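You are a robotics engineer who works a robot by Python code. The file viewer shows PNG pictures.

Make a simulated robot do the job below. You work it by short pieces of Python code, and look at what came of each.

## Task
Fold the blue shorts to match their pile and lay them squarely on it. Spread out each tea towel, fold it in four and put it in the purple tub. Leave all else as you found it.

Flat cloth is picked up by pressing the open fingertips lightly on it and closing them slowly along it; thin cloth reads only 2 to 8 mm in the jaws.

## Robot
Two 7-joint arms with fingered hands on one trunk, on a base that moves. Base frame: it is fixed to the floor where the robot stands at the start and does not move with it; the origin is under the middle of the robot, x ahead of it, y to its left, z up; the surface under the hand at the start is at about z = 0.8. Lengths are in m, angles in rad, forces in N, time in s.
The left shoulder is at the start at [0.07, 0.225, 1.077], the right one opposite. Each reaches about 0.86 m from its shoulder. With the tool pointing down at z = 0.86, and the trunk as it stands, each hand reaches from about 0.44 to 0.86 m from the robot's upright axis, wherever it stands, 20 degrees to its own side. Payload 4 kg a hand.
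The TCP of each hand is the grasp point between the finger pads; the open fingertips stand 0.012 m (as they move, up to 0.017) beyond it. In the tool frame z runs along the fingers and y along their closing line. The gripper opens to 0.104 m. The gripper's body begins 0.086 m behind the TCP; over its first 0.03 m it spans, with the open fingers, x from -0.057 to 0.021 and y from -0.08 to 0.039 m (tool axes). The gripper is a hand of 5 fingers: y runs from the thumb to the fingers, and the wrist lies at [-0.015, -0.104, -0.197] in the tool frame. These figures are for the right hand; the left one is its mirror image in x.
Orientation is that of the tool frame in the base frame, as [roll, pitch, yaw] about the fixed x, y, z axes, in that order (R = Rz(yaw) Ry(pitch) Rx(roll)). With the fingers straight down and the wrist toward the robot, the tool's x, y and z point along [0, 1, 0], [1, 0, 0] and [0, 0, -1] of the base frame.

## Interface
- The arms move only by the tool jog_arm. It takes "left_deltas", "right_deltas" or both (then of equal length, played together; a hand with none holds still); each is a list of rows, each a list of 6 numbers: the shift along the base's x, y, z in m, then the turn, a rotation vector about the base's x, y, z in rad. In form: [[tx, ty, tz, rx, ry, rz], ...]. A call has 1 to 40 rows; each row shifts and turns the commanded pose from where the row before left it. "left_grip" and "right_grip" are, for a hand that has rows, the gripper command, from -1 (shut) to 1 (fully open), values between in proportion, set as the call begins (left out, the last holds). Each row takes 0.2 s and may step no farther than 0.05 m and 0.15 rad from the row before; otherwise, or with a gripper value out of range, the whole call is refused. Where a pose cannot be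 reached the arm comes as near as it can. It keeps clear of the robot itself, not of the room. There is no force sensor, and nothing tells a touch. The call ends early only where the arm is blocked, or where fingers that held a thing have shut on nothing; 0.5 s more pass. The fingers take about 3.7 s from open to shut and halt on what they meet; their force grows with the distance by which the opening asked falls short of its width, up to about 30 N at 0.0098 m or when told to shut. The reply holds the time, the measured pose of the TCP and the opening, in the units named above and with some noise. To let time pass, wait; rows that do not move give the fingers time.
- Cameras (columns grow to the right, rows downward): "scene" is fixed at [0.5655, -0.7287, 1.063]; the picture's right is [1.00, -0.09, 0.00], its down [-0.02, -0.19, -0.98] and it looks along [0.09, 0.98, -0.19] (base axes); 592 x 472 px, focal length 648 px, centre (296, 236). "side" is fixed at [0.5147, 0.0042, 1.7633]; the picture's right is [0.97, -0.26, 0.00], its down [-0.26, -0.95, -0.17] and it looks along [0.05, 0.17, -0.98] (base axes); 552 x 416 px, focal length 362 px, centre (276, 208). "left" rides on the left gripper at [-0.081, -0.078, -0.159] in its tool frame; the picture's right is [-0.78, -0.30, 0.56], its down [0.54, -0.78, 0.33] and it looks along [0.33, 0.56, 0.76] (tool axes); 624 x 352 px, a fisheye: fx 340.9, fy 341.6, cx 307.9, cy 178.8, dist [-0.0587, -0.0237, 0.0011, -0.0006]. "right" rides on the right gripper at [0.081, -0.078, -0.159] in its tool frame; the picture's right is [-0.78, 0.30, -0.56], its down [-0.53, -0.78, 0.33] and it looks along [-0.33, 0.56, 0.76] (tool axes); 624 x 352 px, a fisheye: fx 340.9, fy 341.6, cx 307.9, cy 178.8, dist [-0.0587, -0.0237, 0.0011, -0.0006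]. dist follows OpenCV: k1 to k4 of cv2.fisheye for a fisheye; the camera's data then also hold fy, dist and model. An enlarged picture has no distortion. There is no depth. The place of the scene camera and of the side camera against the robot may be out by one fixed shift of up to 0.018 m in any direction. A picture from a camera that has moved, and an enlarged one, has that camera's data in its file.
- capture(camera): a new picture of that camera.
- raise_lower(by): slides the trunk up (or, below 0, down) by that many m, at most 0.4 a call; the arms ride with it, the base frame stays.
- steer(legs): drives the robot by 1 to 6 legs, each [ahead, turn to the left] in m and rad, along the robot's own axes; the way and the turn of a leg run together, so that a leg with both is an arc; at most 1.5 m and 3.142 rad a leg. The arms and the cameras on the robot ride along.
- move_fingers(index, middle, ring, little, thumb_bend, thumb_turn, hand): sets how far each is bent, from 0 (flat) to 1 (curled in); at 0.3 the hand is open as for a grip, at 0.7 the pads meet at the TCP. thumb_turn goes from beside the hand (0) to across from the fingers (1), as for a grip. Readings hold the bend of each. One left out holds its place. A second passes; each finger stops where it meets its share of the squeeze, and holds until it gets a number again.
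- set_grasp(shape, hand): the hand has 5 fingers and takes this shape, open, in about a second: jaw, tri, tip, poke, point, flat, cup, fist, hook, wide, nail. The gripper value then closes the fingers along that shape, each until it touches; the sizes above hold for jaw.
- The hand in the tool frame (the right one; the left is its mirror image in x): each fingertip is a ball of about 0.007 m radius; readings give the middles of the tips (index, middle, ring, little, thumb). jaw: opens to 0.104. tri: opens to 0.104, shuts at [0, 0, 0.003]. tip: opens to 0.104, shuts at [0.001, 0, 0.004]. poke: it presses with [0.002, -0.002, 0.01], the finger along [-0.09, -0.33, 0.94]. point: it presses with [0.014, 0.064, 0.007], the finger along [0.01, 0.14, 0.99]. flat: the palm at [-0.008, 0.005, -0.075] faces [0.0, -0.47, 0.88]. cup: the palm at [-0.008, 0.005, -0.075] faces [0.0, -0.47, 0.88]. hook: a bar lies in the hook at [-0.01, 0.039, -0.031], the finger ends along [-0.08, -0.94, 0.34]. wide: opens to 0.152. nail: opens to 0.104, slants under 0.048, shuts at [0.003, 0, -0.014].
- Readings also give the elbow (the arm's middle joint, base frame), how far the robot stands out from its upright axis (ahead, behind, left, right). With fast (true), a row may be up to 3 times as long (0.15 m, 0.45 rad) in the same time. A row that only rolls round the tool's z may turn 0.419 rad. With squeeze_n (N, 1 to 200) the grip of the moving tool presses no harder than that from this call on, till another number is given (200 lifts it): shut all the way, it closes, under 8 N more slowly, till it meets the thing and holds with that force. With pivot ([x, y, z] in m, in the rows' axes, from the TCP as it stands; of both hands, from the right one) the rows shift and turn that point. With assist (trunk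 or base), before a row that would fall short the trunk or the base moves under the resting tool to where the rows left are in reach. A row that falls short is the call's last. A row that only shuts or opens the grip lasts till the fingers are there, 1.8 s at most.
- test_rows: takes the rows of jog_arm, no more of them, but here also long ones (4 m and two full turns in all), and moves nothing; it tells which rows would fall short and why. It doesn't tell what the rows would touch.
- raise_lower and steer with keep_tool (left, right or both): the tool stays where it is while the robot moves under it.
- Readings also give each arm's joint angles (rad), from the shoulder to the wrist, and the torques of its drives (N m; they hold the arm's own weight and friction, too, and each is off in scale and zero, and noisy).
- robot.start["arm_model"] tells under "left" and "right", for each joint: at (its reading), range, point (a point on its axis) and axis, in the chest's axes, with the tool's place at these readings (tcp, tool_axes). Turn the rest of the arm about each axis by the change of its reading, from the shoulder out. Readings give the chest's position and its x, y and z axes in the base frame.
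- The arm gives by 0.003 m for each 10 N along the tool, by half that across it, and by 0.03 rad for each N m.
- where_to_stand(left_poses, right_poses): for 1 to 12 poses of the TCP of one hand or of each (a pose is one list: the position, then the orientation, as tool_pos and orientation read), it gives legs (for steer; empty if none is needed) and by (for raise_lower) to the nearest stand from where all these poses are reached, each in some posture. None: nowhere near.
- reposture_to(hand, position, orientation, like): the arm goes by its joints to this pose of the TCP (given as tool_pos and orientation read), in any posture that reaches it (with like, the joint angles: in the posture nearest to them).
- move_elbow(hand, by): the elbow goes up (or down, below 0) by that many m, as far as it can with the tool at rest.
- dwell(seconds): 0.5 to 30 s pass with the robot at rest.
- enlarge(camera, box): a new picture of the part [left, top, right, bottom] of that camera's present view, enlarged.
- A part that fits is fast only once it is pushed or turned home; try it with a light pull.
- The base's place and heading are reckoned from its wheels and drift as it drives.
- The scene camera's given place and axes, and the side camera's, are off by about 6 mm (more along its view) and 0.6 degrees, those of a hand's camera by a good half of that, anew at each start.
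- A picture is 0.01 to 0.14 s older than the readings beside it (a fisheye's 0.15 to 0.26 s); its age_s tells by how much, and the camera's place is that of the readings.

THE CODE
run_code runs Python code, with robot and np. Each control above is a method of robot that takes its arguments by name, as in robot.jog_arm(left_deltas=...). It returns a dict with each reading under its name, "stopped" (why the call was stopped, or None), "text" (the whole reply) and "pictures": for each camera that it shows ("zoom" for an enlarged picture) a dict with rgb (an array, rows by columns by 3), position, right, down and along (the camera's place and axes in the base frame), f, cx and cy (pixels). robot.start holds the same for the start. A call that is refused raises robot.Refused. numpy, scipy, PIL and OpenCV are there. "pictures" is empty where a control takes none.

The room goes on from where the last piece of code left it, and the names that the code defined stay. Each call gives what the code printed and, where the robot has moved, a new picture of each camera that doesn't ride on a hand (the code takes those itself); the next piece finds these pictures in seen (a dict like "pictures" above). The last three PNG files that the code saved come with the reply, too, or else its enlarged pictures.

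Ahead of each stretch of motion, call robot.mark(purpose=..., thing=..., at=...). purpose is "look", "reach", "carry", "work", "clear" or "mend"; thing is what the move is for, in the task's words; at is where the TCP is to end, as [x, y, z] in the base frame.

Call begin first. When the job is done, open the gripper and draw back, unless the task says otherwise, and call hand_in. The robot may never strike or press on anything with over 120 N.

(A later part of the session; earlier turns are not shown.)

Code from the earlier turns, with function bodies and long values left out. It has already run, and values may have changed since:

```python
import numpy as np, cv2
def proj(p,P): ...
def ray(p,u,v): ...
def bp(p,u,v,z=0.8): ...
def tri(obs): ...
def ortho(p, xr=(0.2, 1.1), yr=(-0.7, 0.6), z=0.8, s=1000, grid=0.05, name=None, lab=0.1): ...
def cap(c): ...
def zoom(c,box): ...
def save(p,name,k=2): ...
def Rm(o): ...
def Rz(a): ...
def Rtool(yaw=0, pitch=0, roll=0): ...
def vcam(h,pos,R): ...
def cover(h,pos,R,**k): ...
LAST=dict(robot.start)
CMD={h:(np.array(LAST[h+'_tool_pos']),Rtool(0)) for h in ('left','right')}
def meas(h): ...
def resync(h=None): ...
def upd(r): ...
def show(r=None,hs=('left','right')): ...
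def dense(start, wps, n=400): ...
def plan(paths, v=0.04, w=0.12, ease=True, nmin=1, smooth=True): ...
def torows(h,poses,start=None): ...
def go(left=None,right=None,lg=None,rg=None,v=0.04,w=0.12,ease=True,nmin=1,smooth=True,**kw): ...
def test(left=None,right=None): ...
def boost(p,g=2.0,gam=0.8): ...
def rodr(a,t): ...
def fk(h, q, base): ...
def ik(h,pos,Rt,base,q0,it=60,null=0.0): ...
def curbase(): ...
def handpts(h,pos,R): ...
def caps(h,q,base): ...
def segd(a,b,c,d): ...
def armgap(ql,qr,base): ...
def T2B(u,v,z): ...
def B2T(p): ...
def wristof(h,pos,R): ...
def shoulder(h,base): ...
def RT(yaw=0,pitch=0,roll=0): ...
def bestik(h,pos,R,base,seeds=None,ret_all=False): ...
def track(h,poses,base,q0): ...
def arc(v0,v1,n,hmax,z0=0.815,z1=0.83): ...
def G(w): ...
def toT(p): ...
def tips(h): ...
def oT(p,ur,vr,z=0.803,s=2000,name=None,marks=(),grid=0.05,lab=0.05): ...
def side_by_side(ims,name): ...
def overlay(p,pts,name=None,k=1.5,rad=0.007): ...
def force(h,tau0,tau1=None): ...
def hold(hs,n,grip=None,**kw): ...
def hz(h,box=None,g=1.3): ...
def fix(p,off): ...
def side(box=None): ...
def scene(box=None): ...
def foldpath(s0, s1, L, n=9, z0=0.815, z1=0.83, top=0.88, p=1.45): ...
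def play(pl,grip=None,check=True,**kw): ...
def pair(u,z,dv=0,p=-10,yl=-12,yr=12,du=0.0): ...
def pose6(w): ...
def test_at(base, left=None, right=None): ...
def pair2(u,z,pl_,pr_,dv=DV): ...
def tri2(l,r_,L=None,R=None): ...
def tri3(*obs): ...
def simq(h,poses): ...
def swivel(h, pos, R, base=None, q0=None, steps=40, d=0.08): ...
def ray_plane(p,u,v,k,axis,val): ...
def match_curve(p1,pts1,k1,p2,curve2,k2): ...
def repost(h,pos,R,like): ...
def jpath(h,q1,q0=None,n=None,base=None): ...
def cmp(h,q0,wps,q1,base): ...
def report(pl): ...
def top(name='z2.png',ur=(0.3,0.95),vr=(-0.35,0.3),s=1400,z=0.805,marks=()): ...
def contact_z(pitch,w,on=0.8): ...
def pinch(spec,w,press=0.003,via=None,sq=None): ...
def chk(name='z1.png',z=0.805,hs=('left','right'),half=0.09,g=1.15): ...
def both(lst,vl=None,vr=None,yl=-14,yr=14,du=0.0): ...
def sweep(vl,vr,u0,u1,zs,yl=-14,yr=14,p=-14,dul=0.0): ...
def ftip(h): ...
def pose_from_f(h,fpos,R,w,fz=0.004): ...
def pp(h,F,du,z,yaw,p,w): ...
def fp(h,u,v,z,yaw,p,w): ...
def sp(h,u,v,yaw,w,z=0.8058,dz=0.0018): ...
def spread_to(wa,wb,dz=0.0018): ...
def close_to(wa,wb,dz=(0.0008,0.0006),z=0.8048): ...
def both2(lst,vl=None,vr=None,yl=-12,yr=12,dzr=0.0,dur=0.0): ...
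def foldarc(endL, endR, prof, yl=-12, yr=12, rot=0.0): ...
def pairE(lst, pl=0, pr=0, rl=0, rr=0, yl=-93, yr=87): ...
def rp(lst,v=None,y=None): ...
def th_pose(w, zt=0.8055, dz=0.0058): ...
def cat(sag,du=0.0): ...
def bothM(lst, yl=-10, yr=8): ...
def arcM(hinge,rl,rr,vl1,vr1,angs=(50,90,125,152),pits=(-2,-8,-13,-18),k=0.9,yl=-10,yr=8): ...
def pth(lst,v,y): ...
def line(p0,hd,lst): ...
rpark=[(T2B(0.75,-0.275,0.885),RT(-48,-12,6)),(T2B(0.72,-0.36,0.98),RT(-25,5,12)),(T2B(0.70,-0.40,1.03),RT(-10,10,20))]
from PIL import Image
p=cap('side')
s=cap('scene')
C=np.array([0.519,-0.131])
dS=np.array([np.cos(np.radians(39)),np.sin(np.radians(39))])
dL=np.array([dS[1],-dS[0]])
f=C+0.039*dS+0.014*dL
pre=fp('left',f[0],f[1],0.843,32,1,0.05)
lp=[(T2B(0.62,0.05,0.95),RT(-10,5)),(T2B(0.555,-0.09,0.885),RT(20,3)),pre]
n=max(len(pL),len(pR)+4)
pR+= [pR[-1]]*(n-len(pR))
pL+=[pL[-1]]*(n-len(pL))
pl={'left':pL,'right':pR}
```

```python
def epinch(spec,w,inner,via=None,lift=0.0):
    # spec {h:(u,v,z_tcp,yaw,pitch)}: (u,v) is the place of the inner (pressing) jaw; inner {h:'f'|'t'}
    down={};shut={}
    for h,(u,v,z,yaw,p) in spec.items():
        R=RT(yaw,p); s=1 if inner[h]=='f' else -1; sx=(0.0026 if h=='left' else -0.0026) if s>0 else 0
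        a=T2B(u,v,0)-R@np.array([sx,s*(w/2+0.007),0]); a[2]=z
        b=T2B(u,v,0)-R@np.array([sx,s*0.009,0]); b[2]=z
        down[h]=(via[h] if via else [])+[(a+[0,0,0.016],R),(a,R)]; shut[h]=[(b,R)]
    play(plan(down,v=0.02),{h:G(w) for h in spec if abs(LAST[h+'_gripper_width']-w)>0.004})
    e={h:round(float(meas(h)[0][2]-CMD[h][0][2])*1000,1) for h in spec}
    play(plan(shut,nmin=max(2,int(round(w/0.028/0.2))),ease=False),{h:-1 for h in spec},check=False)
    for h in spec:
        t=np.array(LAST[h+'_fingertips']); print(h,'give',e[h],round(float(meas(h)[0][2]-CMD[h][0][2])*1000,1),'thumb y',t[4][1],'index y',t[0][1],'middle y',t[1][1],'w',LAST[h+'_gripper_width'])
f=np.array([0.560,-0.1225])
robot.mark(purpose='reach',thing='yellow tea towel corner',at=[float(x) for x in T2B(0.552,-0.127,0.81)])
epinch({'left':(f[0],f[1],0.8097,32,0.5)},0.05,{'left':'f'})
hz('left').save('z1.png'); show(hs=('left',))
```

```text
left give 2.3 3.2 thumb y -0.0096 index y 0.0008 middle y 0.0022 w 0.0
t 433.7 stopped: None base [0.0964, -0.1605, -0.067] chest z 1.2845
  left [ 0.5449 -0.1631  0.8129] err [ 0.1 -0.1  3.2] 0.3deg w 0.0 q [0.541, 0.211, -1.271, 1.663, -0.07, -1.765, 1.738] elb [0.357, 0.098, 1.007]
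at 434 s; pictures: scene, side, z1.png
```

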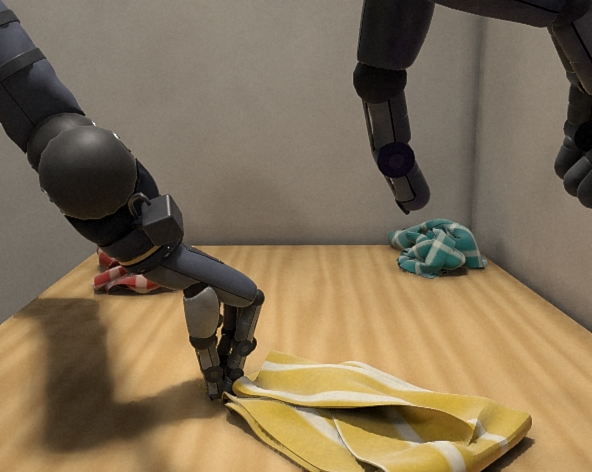

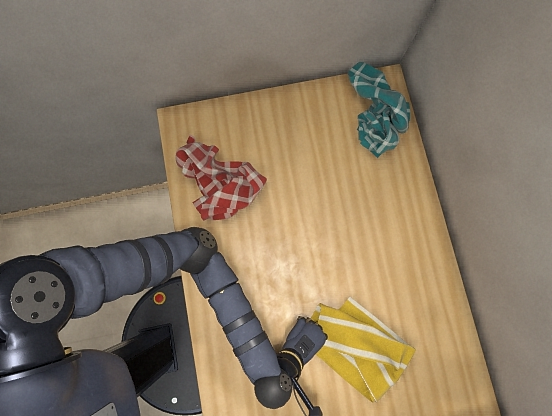

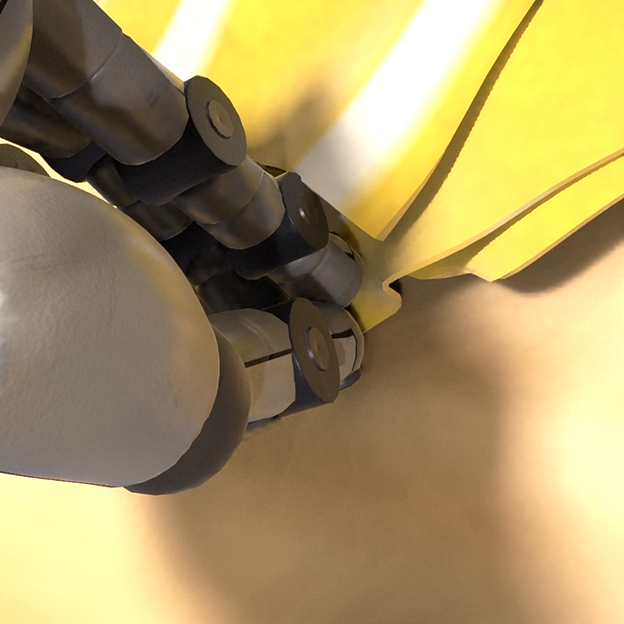

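```python
a=hz('left',(300,205,370,275),1.6); b=overlay(boost(zoom('scene',(180,345,280,425)),1.5,0.8),[],k=1.0)
side_by_side([a,b],'z1.png'); print(LAST['left_fingertips'])
```

```text
[[-0.0071, 0.0008, 0.0035], [0.0107, 0.0022, 0.0039], [0.0279, 0.0002, -0.0001], [0.0426, 0.0025, -0.0123], [-0.0004, -0.0096, 0.0046]]
at 434 s; pictures: z1.png
```

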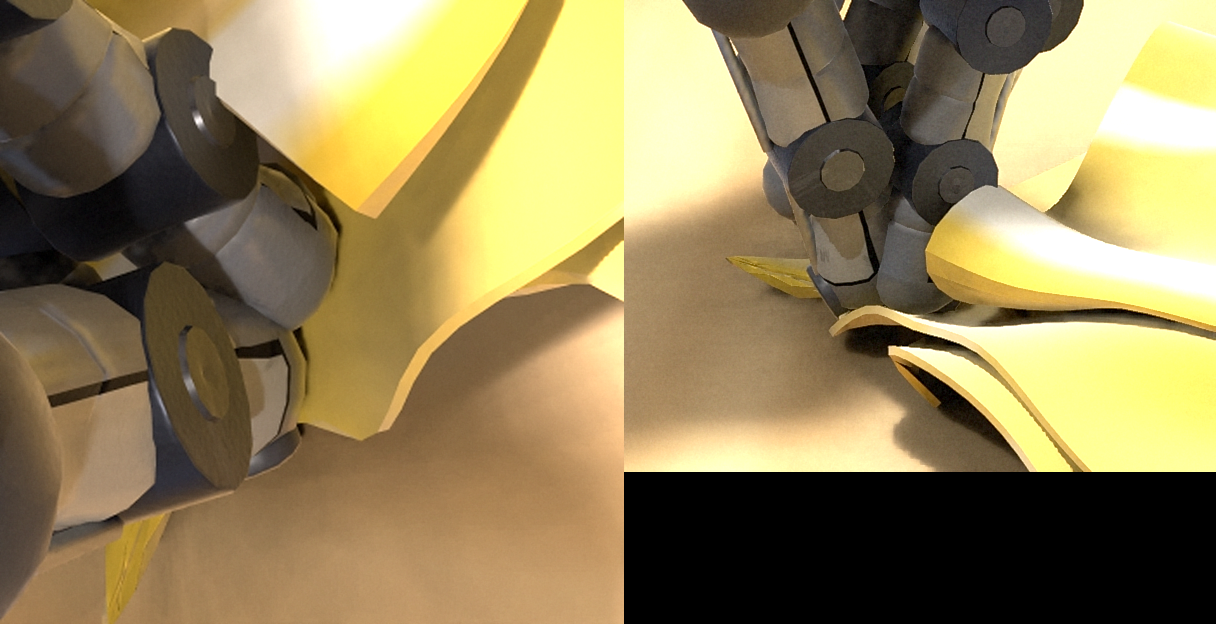

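```python
c=B2T(CMD['left'][0])
robot.mark(purpose='carry',thing='yellow tea towel',at=[float(x) for x in T2B(0.70,0.08,1.43)])
go(left=[(T2B(c[0]-0.004,c[1]+0.004,0.85),RT(30,2))],v=0.02)
a=hz('left',(260,170,410,320),1.4); b=overlay(boost(zoom('scene',(150,310,330,454)),1.3,0.8),[],k=1.0)
side_by_side([a,b],'z1.png'); print(LAST['left_fingertips'],LAST['left_gripper_width'])
```

```text
[[-0.0064, 0.0017, 0.0037], [0.0107, 0.0022, 0.0039], [0.028, 0.0037, -0.0007], [0.0424, 0.0061, -0.0119], [0.0025, -0.0055, 0.0039]] 0.0
at 436 s; pictures: scene, side, z1.png
```

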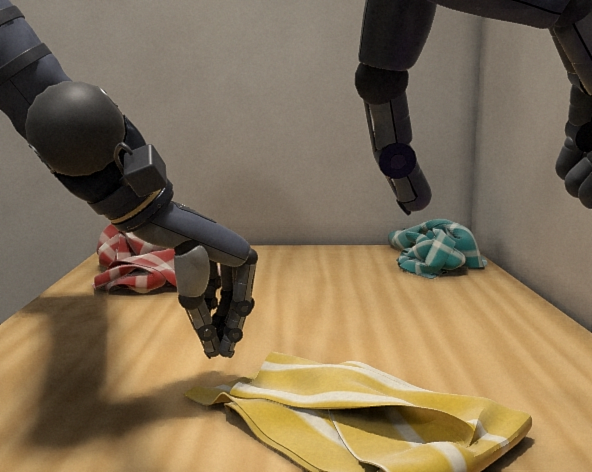

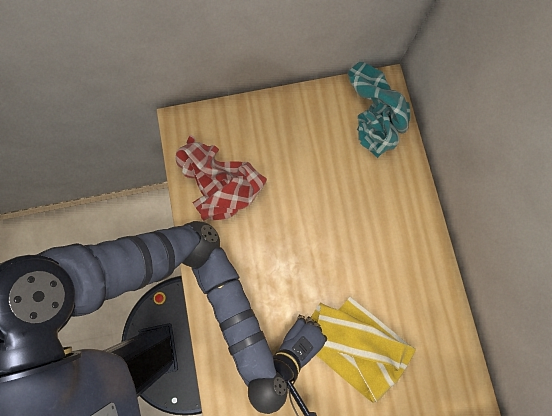

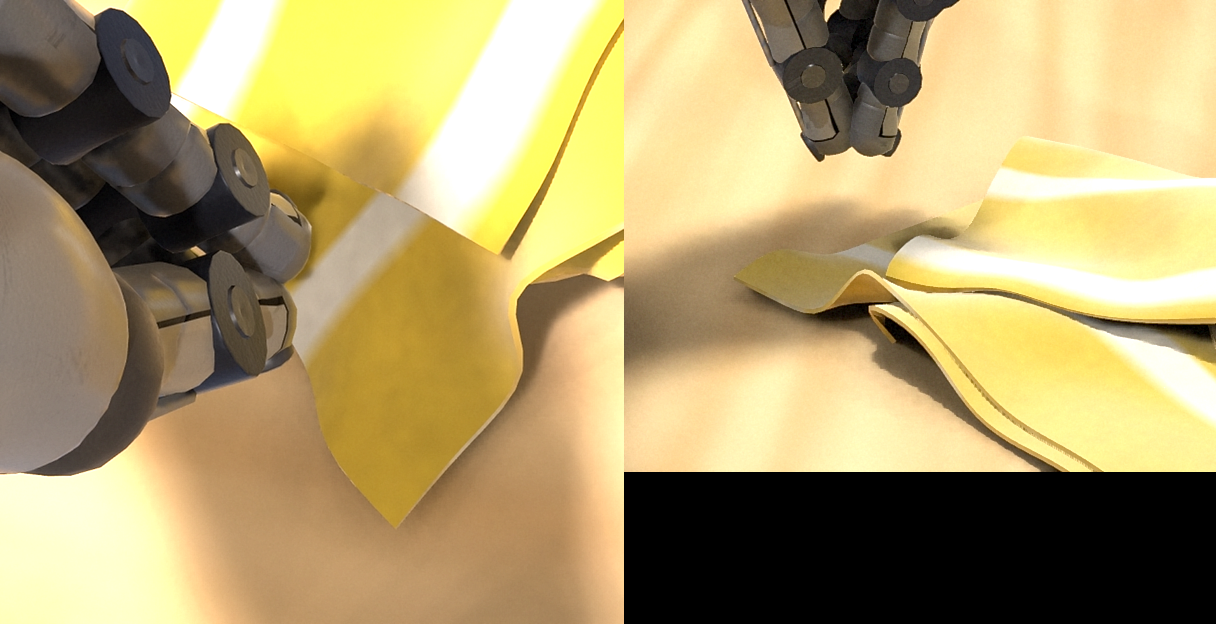

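```python
robot.mark(purpose='mend',thing='yellow tea towel corner',at=[float(x) for x in T2B(0.535,-0.138,0.835)])
go(left=[(T2B(0.535,-0.138,0.838),RT(32,3))],lg=G(0.04),nmin=7)
print(LAST['left_fingertips'],LAST['left_gripper_width']); print([B2T(t).round(4) for t in tips('left')])
chk('z1.png',hs=('left',),half=0.06)
overlay(boost(zoom('scene',(150,310,330,454)),1.3,0.8),[],'z2.png',k=1.5)
```

```text
[[-0.0062, 0.0272, 0.0042], [0.0116, 0.0263, 0.0044], [0.0274, 0.028, 0.0005], [0.0433, 0.0303, -0.0122], [0.0003, -0.028, 0.0037]] 0.0392
[array([ 0.561 , -0.1277,  0.8345]), array([ 0.5508, -0.113 ,  0.8342]), array([ 0.5438, -0.0988,  0.8382]), array([ 0.5368, -0.0844,  0.8509]), array([ 0.5107, -0.1512,  0.8323])]
at 438 s; pictures: scene, side, z1.png, z2.png
```

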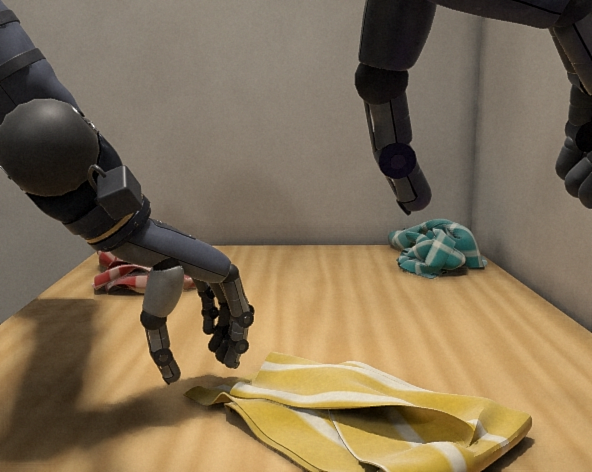

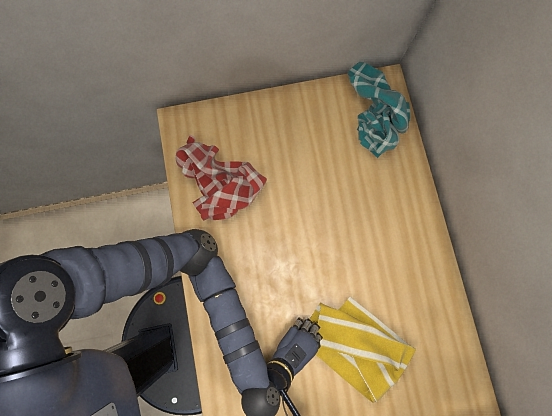

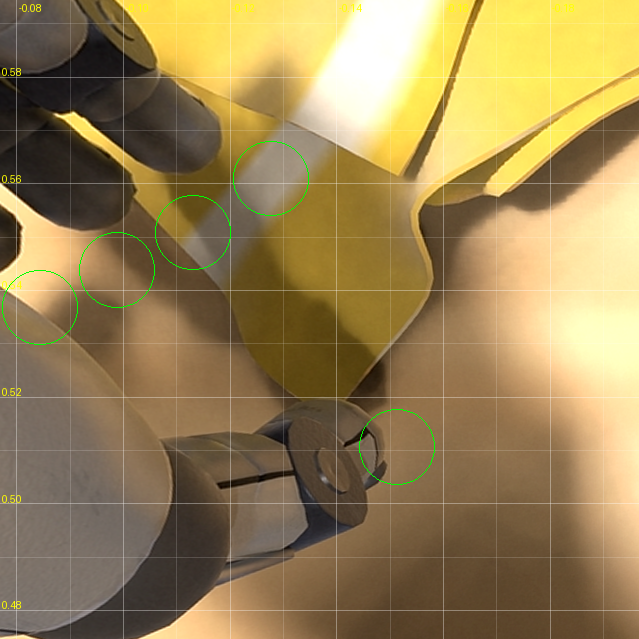

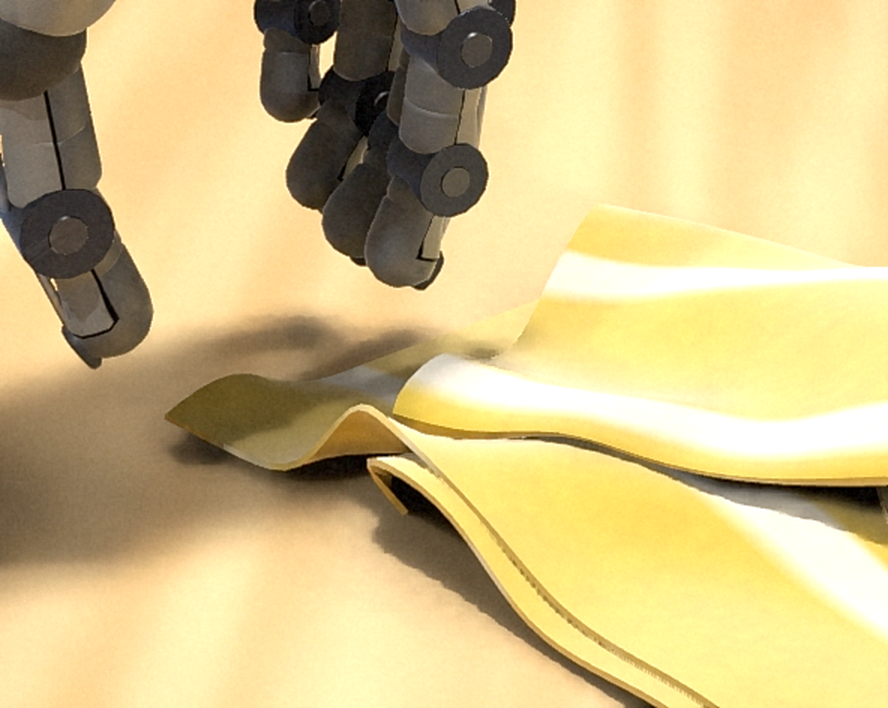

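```python
R=RT(32,3.5); a=T2B(0.5345,-0.1385,0.8097); d=R[:,1].copy(); d[2]=0
go(left=[(a,R)],v=0.015)
print('give',meas('left')[0][2]-0.8097,[B2T(t).round(4) for t in tips('left')[[0,1,4]]])
i0=hz('left',(260,170,410,320),1.4)
play(plan({'left':[(a+0.012*d+[0,0,-0.0003],R)]},nmin=7,ease=False),{'left':-1},check=False)
print('give',meas('left')[0][2]-0.8094,LAST['left_fingertips'],LAST['left_gripper_width'])
i1=hz('left',(280,190,390,300),1.5); b=overlay(boost(zoom('scene',(165,345,265,425)),1.5,0.8),[],k=1.0)
side_by_side([i0,i1,b],'z1.png')
```

```text
give 0.0037000000000000366 [array([ 0.5606, -0.1286,  0.8108]), array([ 0.5505, -0.114 ,  0.8104]), array([ 0.5111, -0.1506,  0.8089])]
give 0.0041999999999999815 [[-0.0065, -0.0019, 0.0022], [0.0114, 0.0019, 0.0035], [0.0274, 0.0003, 0.0009], [0.0423, 0.002, -0.0124], [0.0008, -0.032, 0.003]] 0.007
at 442 s; pictures: scene, side, z1.png
```

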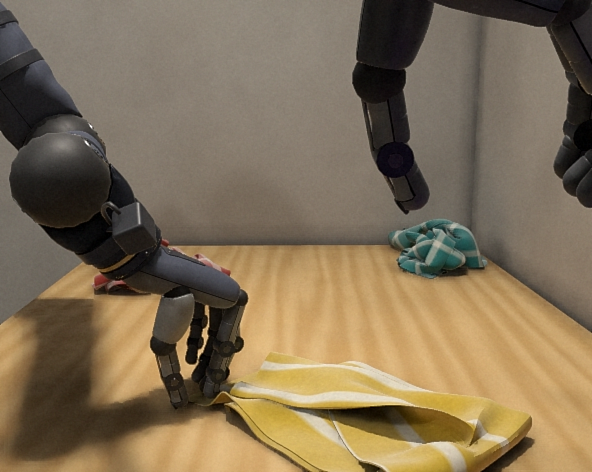

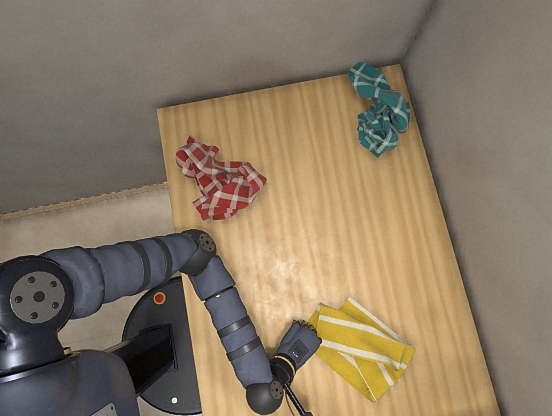

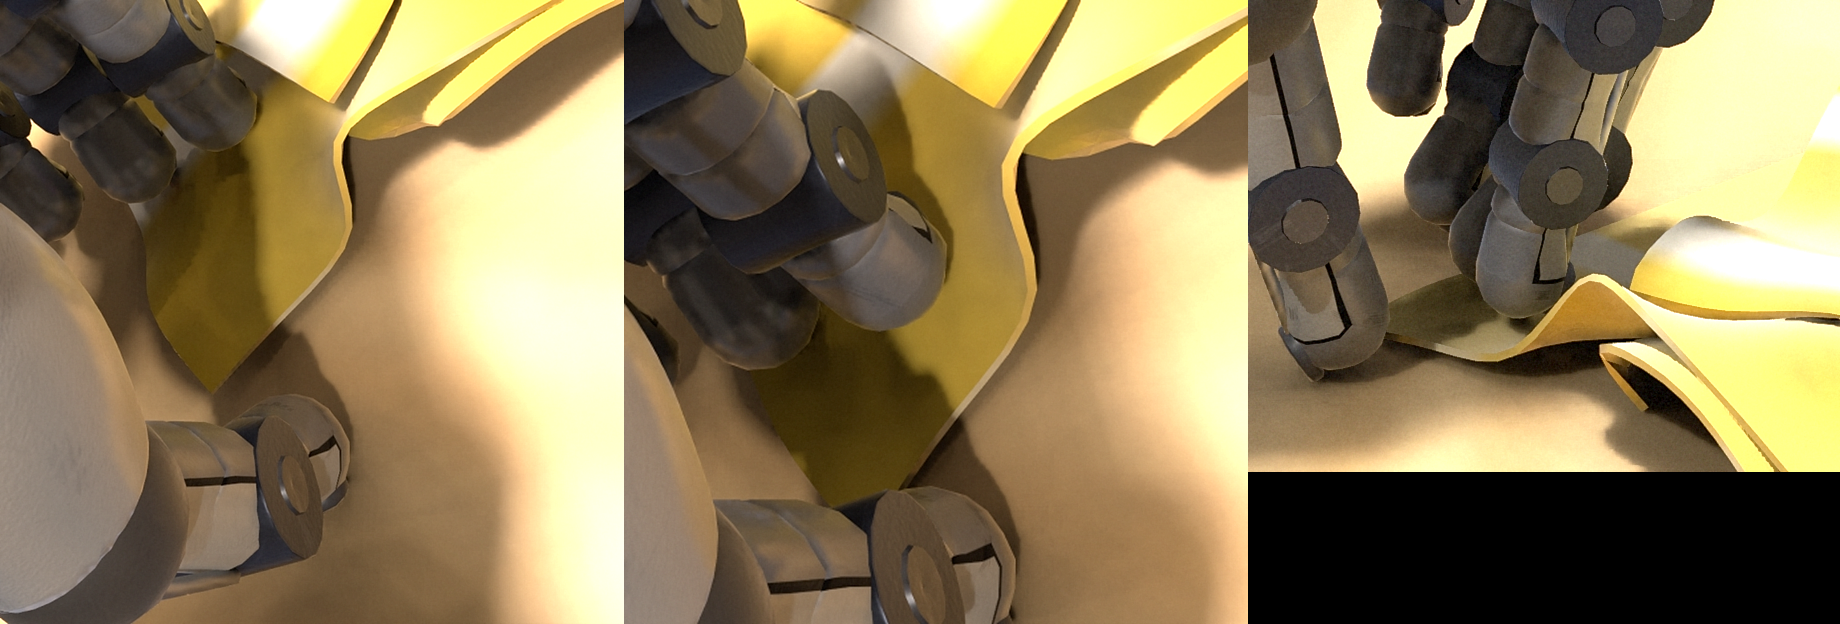

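```python
c=B2T(CMD['left'][0]); R=RT(32,-1)
th=np.array([0.528,-0.1385]); d2=np.array([np.cos(np.radians(32)),np.sin(np.radians(32))]); m=th+0.0205*d2; print(m)
go(left=[(T2B(c[0]-0.004,c[1]-0.002,0.8125),RT(32,3))],lg=G(0.027),nmin=3)
go(left=[(T2B(c[0]-0.003,c[1]-0.001,0.826),RT(32,1)),(T2B(m[0],m[1],0.828),R)],v=0.02,nmin=3)
print(LAST['left_fingertips'],LAST['left_gripper_width']); print([B2T(t).round(4) for t in tips('left')[[0,1,4]]])
chk('z1.png',hs=('left',),half=0.06)
overlay(boost(zoom('scene',(150,310,330,454)),1.3,0.8),[],'z2.png',k=1.5)
```

```text
[ 0.54538499 -0.12763666]
[[-0.0054, 0.0202, 0.0044], [0.0104, 0.0203, 0.004], [0.0269, 0.0213, 0.0003], [0.0414, 0.0232, -0.0132], [0.0003, -0.0216, 0.0028]] 0.0294
[array([ 0.5646, -0.1195,  0.8238]), array([ 0.5563, -0.1061,  0.8243]), array([ 0.5262, -0.1369,  0.826 ])]
at 444 s; pictures: scene, side, z1.png, z2.png
```

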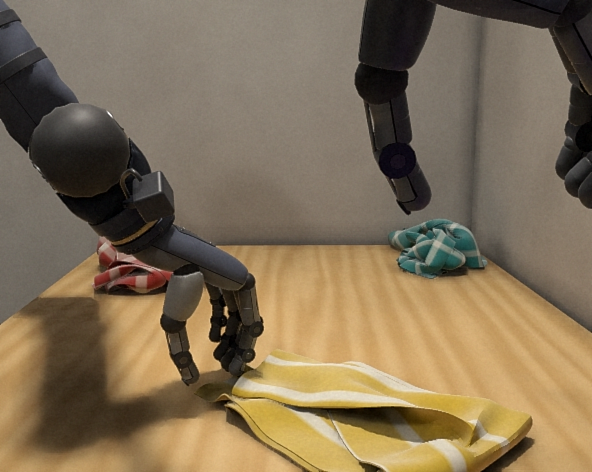

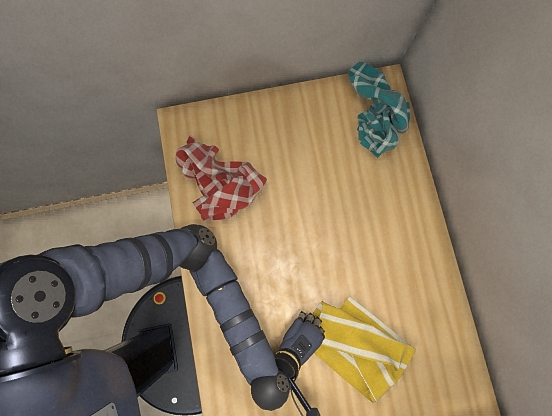

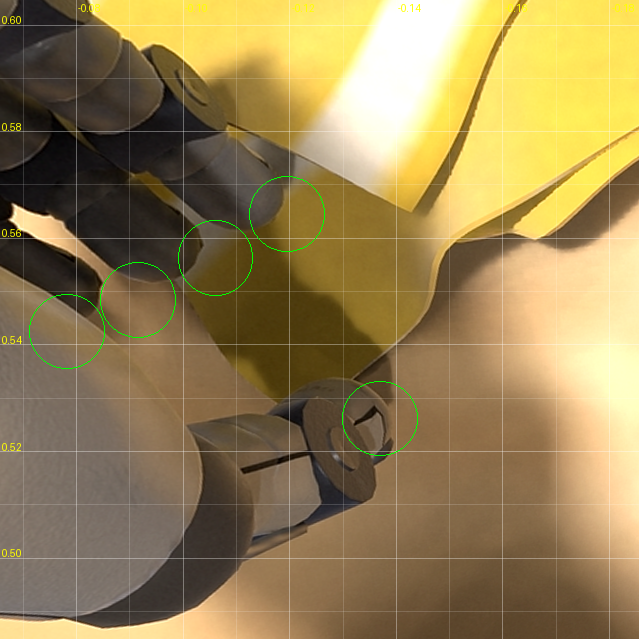

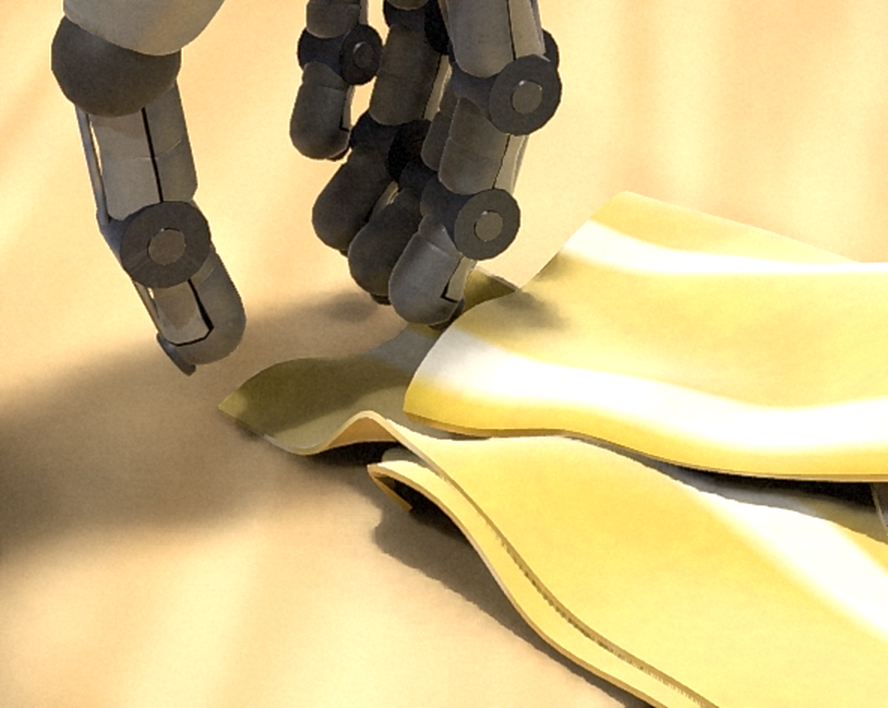

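```python
R=RT(41,-1.2); th=np.array([0.539,-0.1265]); a=T2B(th[0],th[1],0)+0.0216*R[:,1]; a[2]=0.826
go(left=[(a,R)],v=0.02,nmin=2)
print([B2T(t).round(4) for t in tips('left')[[0,1,4]]]); show(hs=('left',))
chk('z1.png',hs=('left',),half=0.06)
overlay(boost(zoom('scene',(150,310,330,454)),1.3,0.8),[],'z2.png',k=1.5)
```

```text
[array([ 0.5734, -0.1023,  0.821 ]), array([ 0.5631, -0.0903,  0.8213]), array([ 0.5381, -0.1253,  0.8235])]
t 444.5 stopped: None base [0.0964, -0.1605, -0.067] chest z 1.2853
  left [ 0.5468 -0.145   0.8258] err [-0.6  1.  -0.2] 0.3deg w 0.0294 q [0.524, 0.211, -1.19, 1.686, -0.047, -1.861, 1.789] elb [0.354, 0.099, 1.006]
at 444 s; pictures: scene, side, z1.png, z2.png
```

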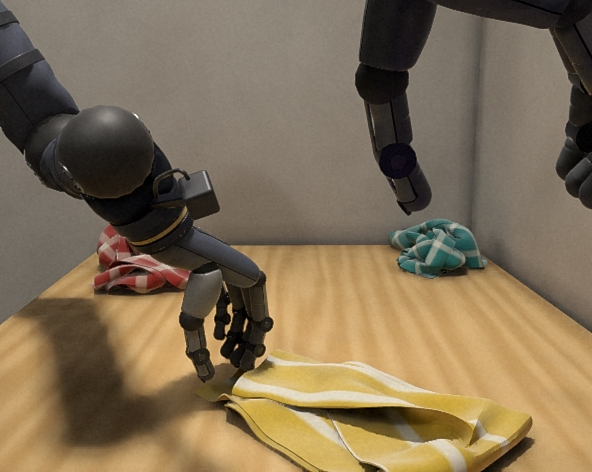

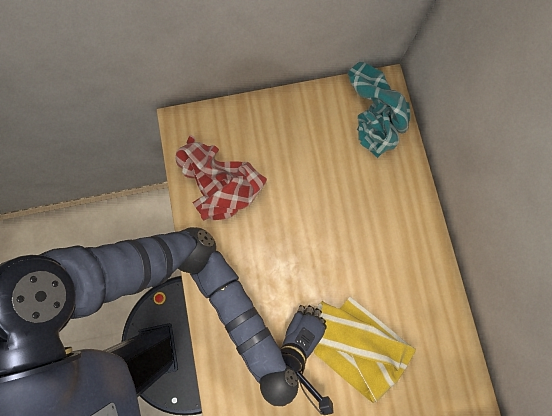

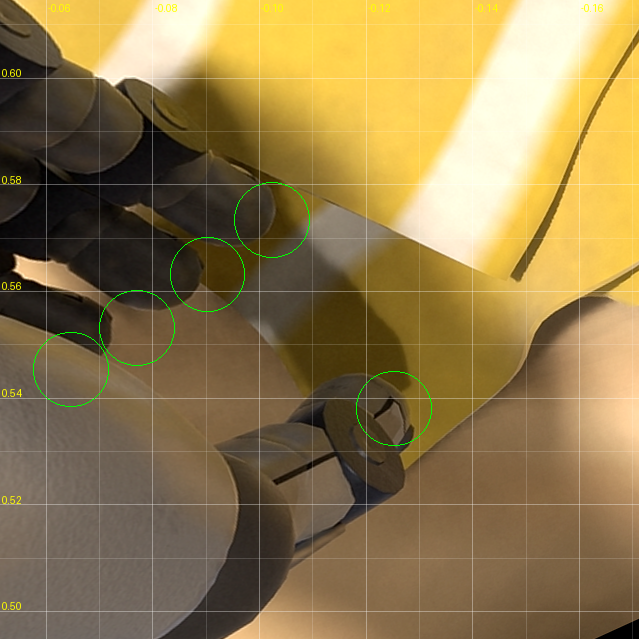

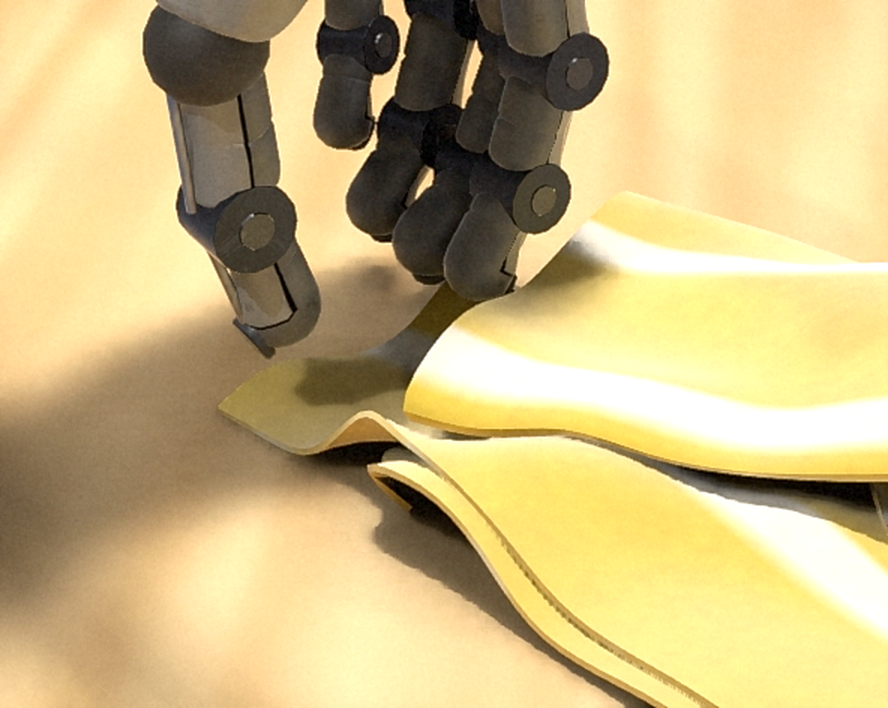

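```python
c=B2T(CMD['left'][0]); R=RT(41,0)
a=T2B(c[0]-0.003,c[1]-0.002,0.8107)
go(left=[(a+[0,0,0.008],R),(a,R)],v=0.012)
print('give',meas('left')[0][2]-0.8107,[B2T(t).round(4) for t in tips('left')[[0,1,4]]])
hold(['left'],5,{'left':-1})
print('give',meas('left')[0][2]-0.8107,LAST['left_fingertips'],LAST['left_gripper_width'])
i1=hz('left',(280,190,390,300),1.5); b=overlay(boost(zoom('scene',(165,345,265,425)),1.5,0.8),[],k=1.0)
side_by_side([i1,b],'z1.png')
```

```text
give 0.0016000000000000458 [array([ 0.5706, -0.1045,  0.8084]), array([ 0.5607, -0.0919,  0.8084]), array([ 0.5344, -0.1265,  0.8088])]
give 0.0010000000000000009 [[-0.007, 0.0092, 0.0027], [0.0115, 0.0086, 0.0026], [0.0271, 0.0079, 0.0002], [0.0425, 0.0089, -0.0135], [-0.0009, 0.0012, -0.0023]] 0.0076
at 447 s; pictures: scene, side, z1.png
```

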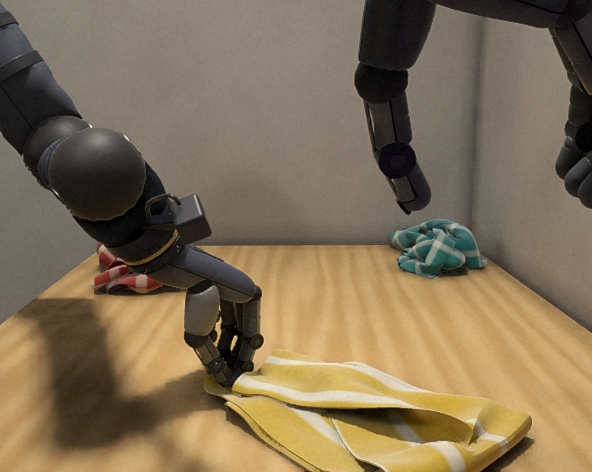

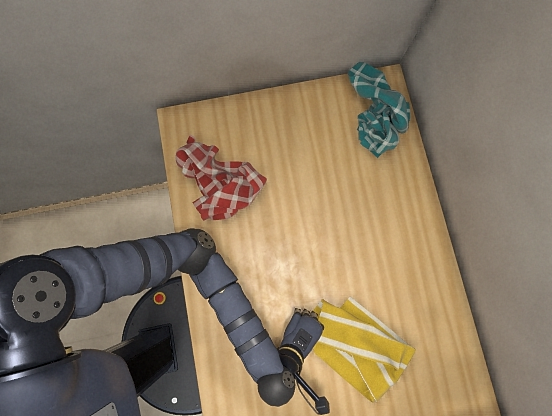

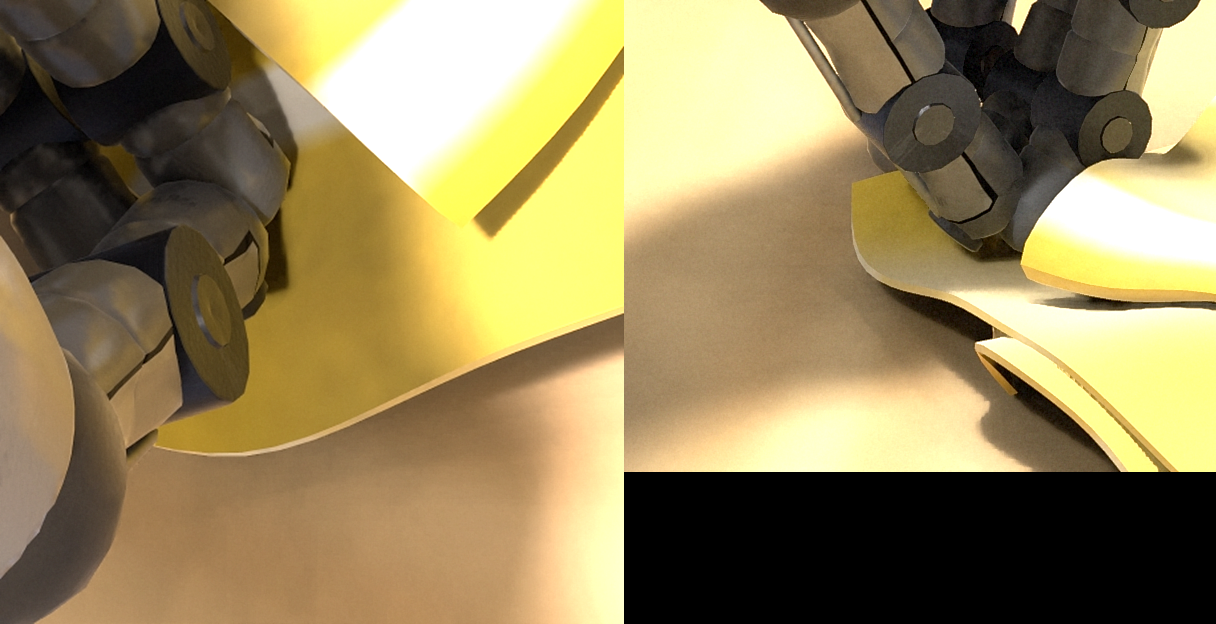

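```python
c=B2T(CMD['left'][0])
robot.mark(purpose='carry',thing='yellow tea towel',at=[float(x) for x in T2B(0.70,0.08,1.43)])
go(left=[(T2B(c[0]-0.006,c[1]+0.004,0.845),RT(37,2))],v=0.015)
a=hz('left',(260,170,410,320),1.4); b=overlay(boost(zoom('scene',(150,310,330,454)),1.3,0.8),[],k=1.0)
side_by_side([a,b],'z1.png'); print(LAST['left_fingertips'],LAST['left_gripper_width'])
```

```text
[[-0.0063, 0.008, 0.0039], [0.0112, 0.0073, 0.0035], [0.0266, 0.0034, 0.0007], [0.0432, 0.0065, -0.0134], [-0.0006, 0.0016, -0.0017]] 0.0026
at 449 s; pictures: scene, side, z1.png
```

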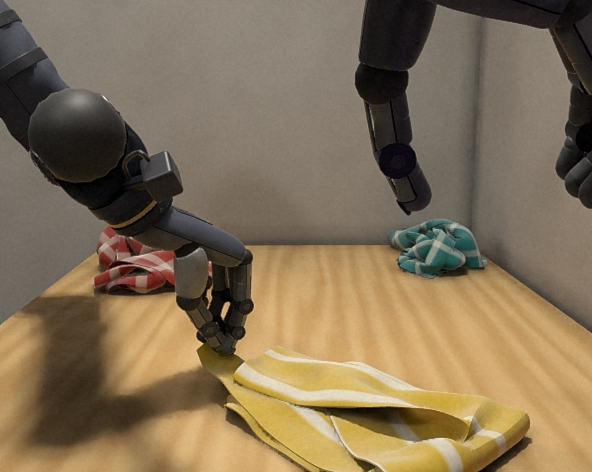

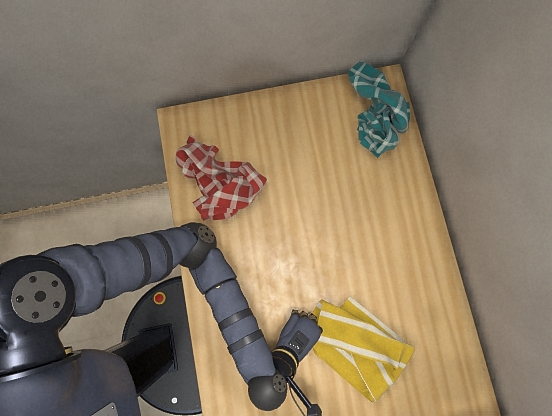

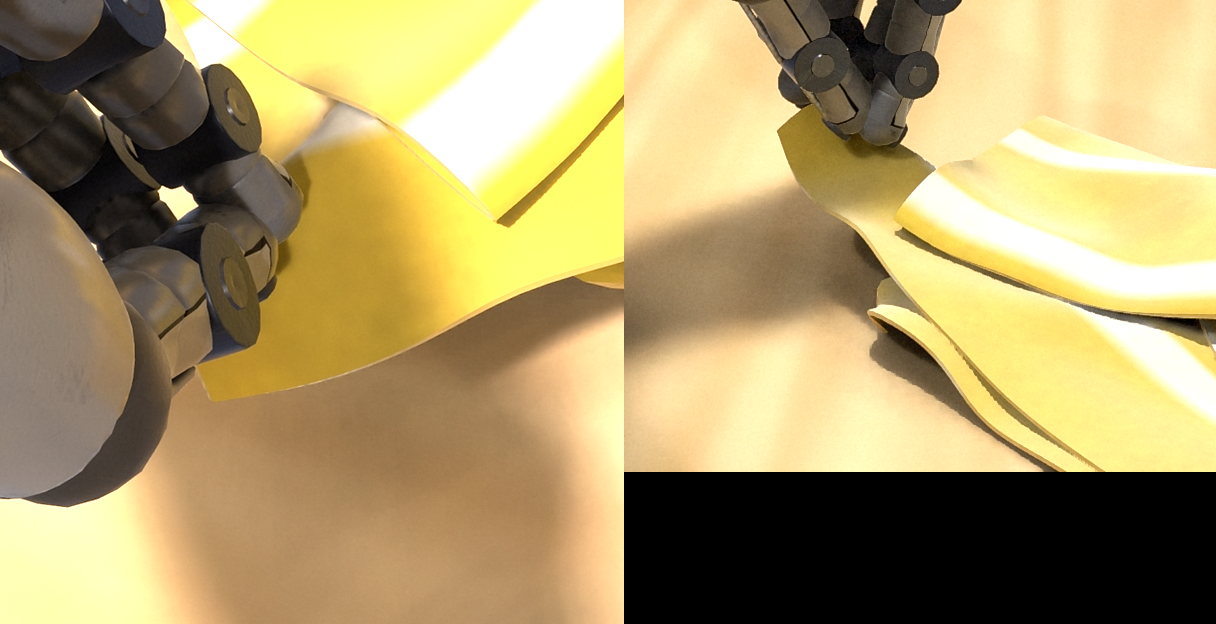

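```python
pl=plan({'left':[(T2B(0.575,-0.11,0.95),RT(22,10)),(T2B(0.64,-0.04,1.15),RT(-5,26)),(T2B(0.70,0.05,1.42),RT(-22,45))]},v=0.03,w=0.1); report(pl)
play(pl); robot.dwell(0.8); show(hs=('left',)); print(LAST['left_fingertips'],LAST['left_gripper_width'])
S1=scene(); D1=side(); 
Image.fromarray(S1['rgb']).resize((1184,944),Image.LANCZOS).save('z1.png'); Image.fromarray(D1['rgb']).resize((1104,832),Image.LANCZOS).save('z2.png')
```

```text
left 22 rows; ikerr 0.0 elbow end [0.39 0.32 1.26] minz 1.01 max v 0.32 wrist minz 1.05 q end [ 1.37  0.9  -0.6   1.95  1.02 -1.13  0.51] margin [1.59 0.65 1.3  0.2  1.85 0.04 1.27] max step 0.08
Traceback (most recent call last):
  File "code173", line 2, in <module>
    play(pl); robot.dwell(0.8); show(hs=('left',)); print(LAST['left_fingertips'],LAST['left_gripper_width'])
              ~~~~~~~~~~~^^^^^
TypeError: Robot.__getattr__.<locals>.call() takes 0 positional arguments but 1 was given
at 454 s; pictures: scene, side
```

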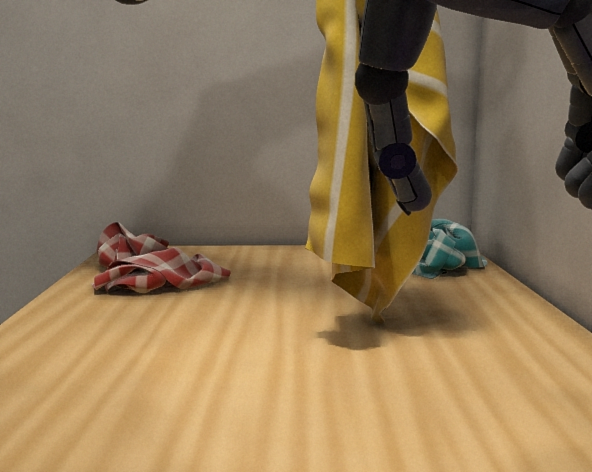

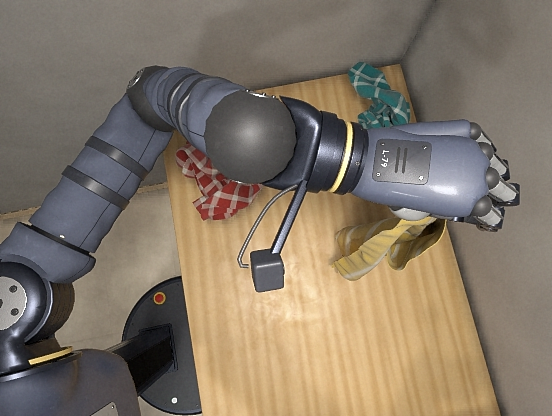

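```python
show(hs=('left',)); print(LAST['left_fingertips'],LAST['left_gripper_width'])
S1=scene((230,80,530,340)); D1=side((300,180,470,310)); R1=cap('right')
overlay(boost(S1,1.3,0.85),[],'z1.png',k=1.6); overlay(boost(D1,1.3,0.85),[],'z2.png',k=1.6); overlay(boost(R1,1.3,0.85),[],'z3.png',k=1.6)
```

```text
t 453.5 stopped: None base [0.0964, -0.1605, -0.067] chest z 1.2843
  left [0.7015 0.009  1.4197] err [-0.2  1.8 -0.3] 0.2deg w 0.0012 q [1.37, 0.906, -0.59, 1.943, 1.025, -1.126, 0.504] elb [0.408, 0.298, 1.258]
[[-0.0066, 0.0088, 0.0036], [0.0116, 0.0054, 0.0031], [0.0266, 0.0027, 0.0008], [0.0423, 0.0043, -0.0129], [-0.0006, 0.0016, -0.0017]] 0.0012
at 455 s; pictures: z1.png, z2.png, z3.png
```

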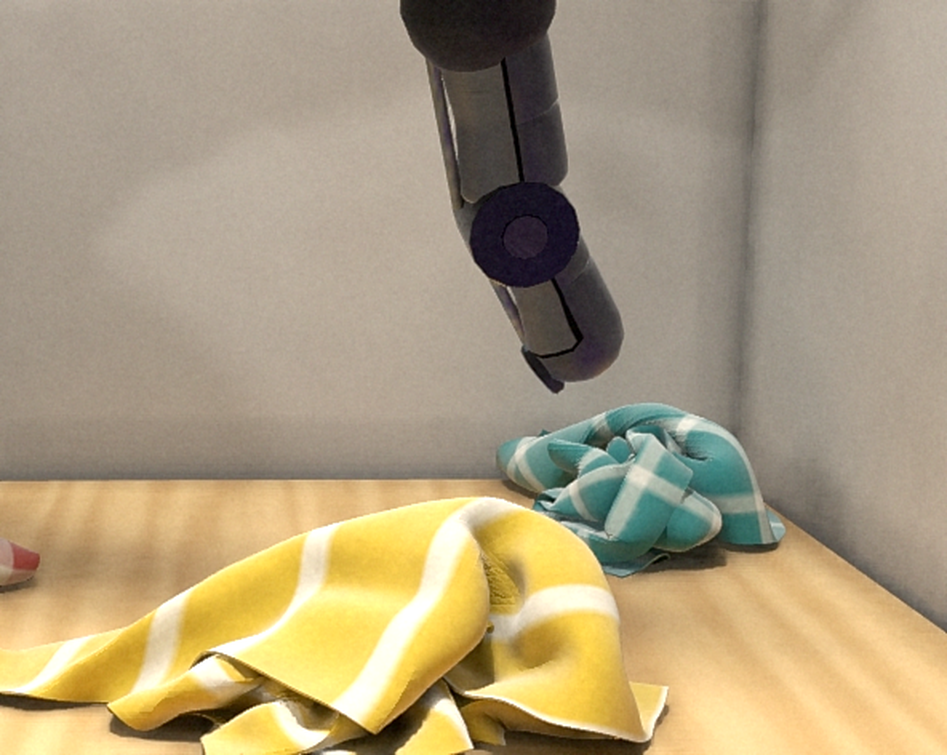

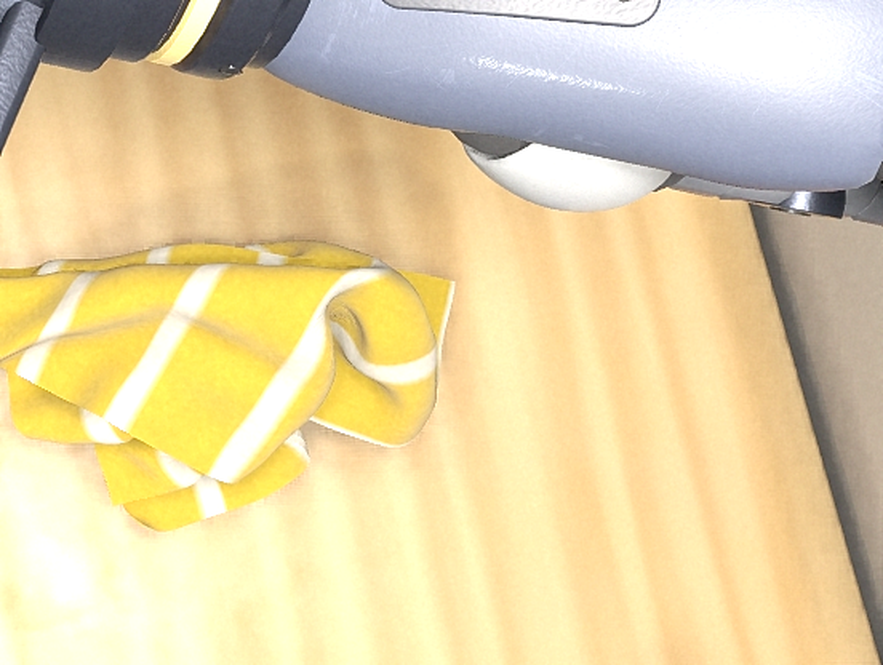

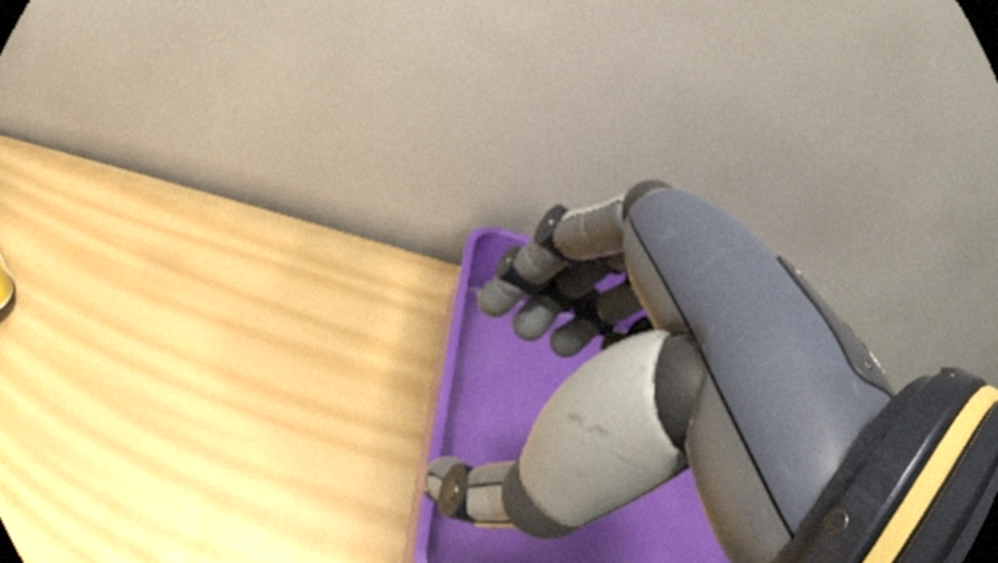

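```python
D1=side((240,190,430,333)); overlay(boost(D1,1.05,1.0),[],'z1.png',k=2.0)
oT(D1,(0.42,0.84),(-0.15,0.2),s=2400,z=0.805,name='z2.png')
S1=scene((170,215,470,375)); overlay(boost(S1,1.2,0.9),[],'z3.png',k=2.2)
```

```text
at 455 s; pictures: z1.png, z2.png, z3.png
```

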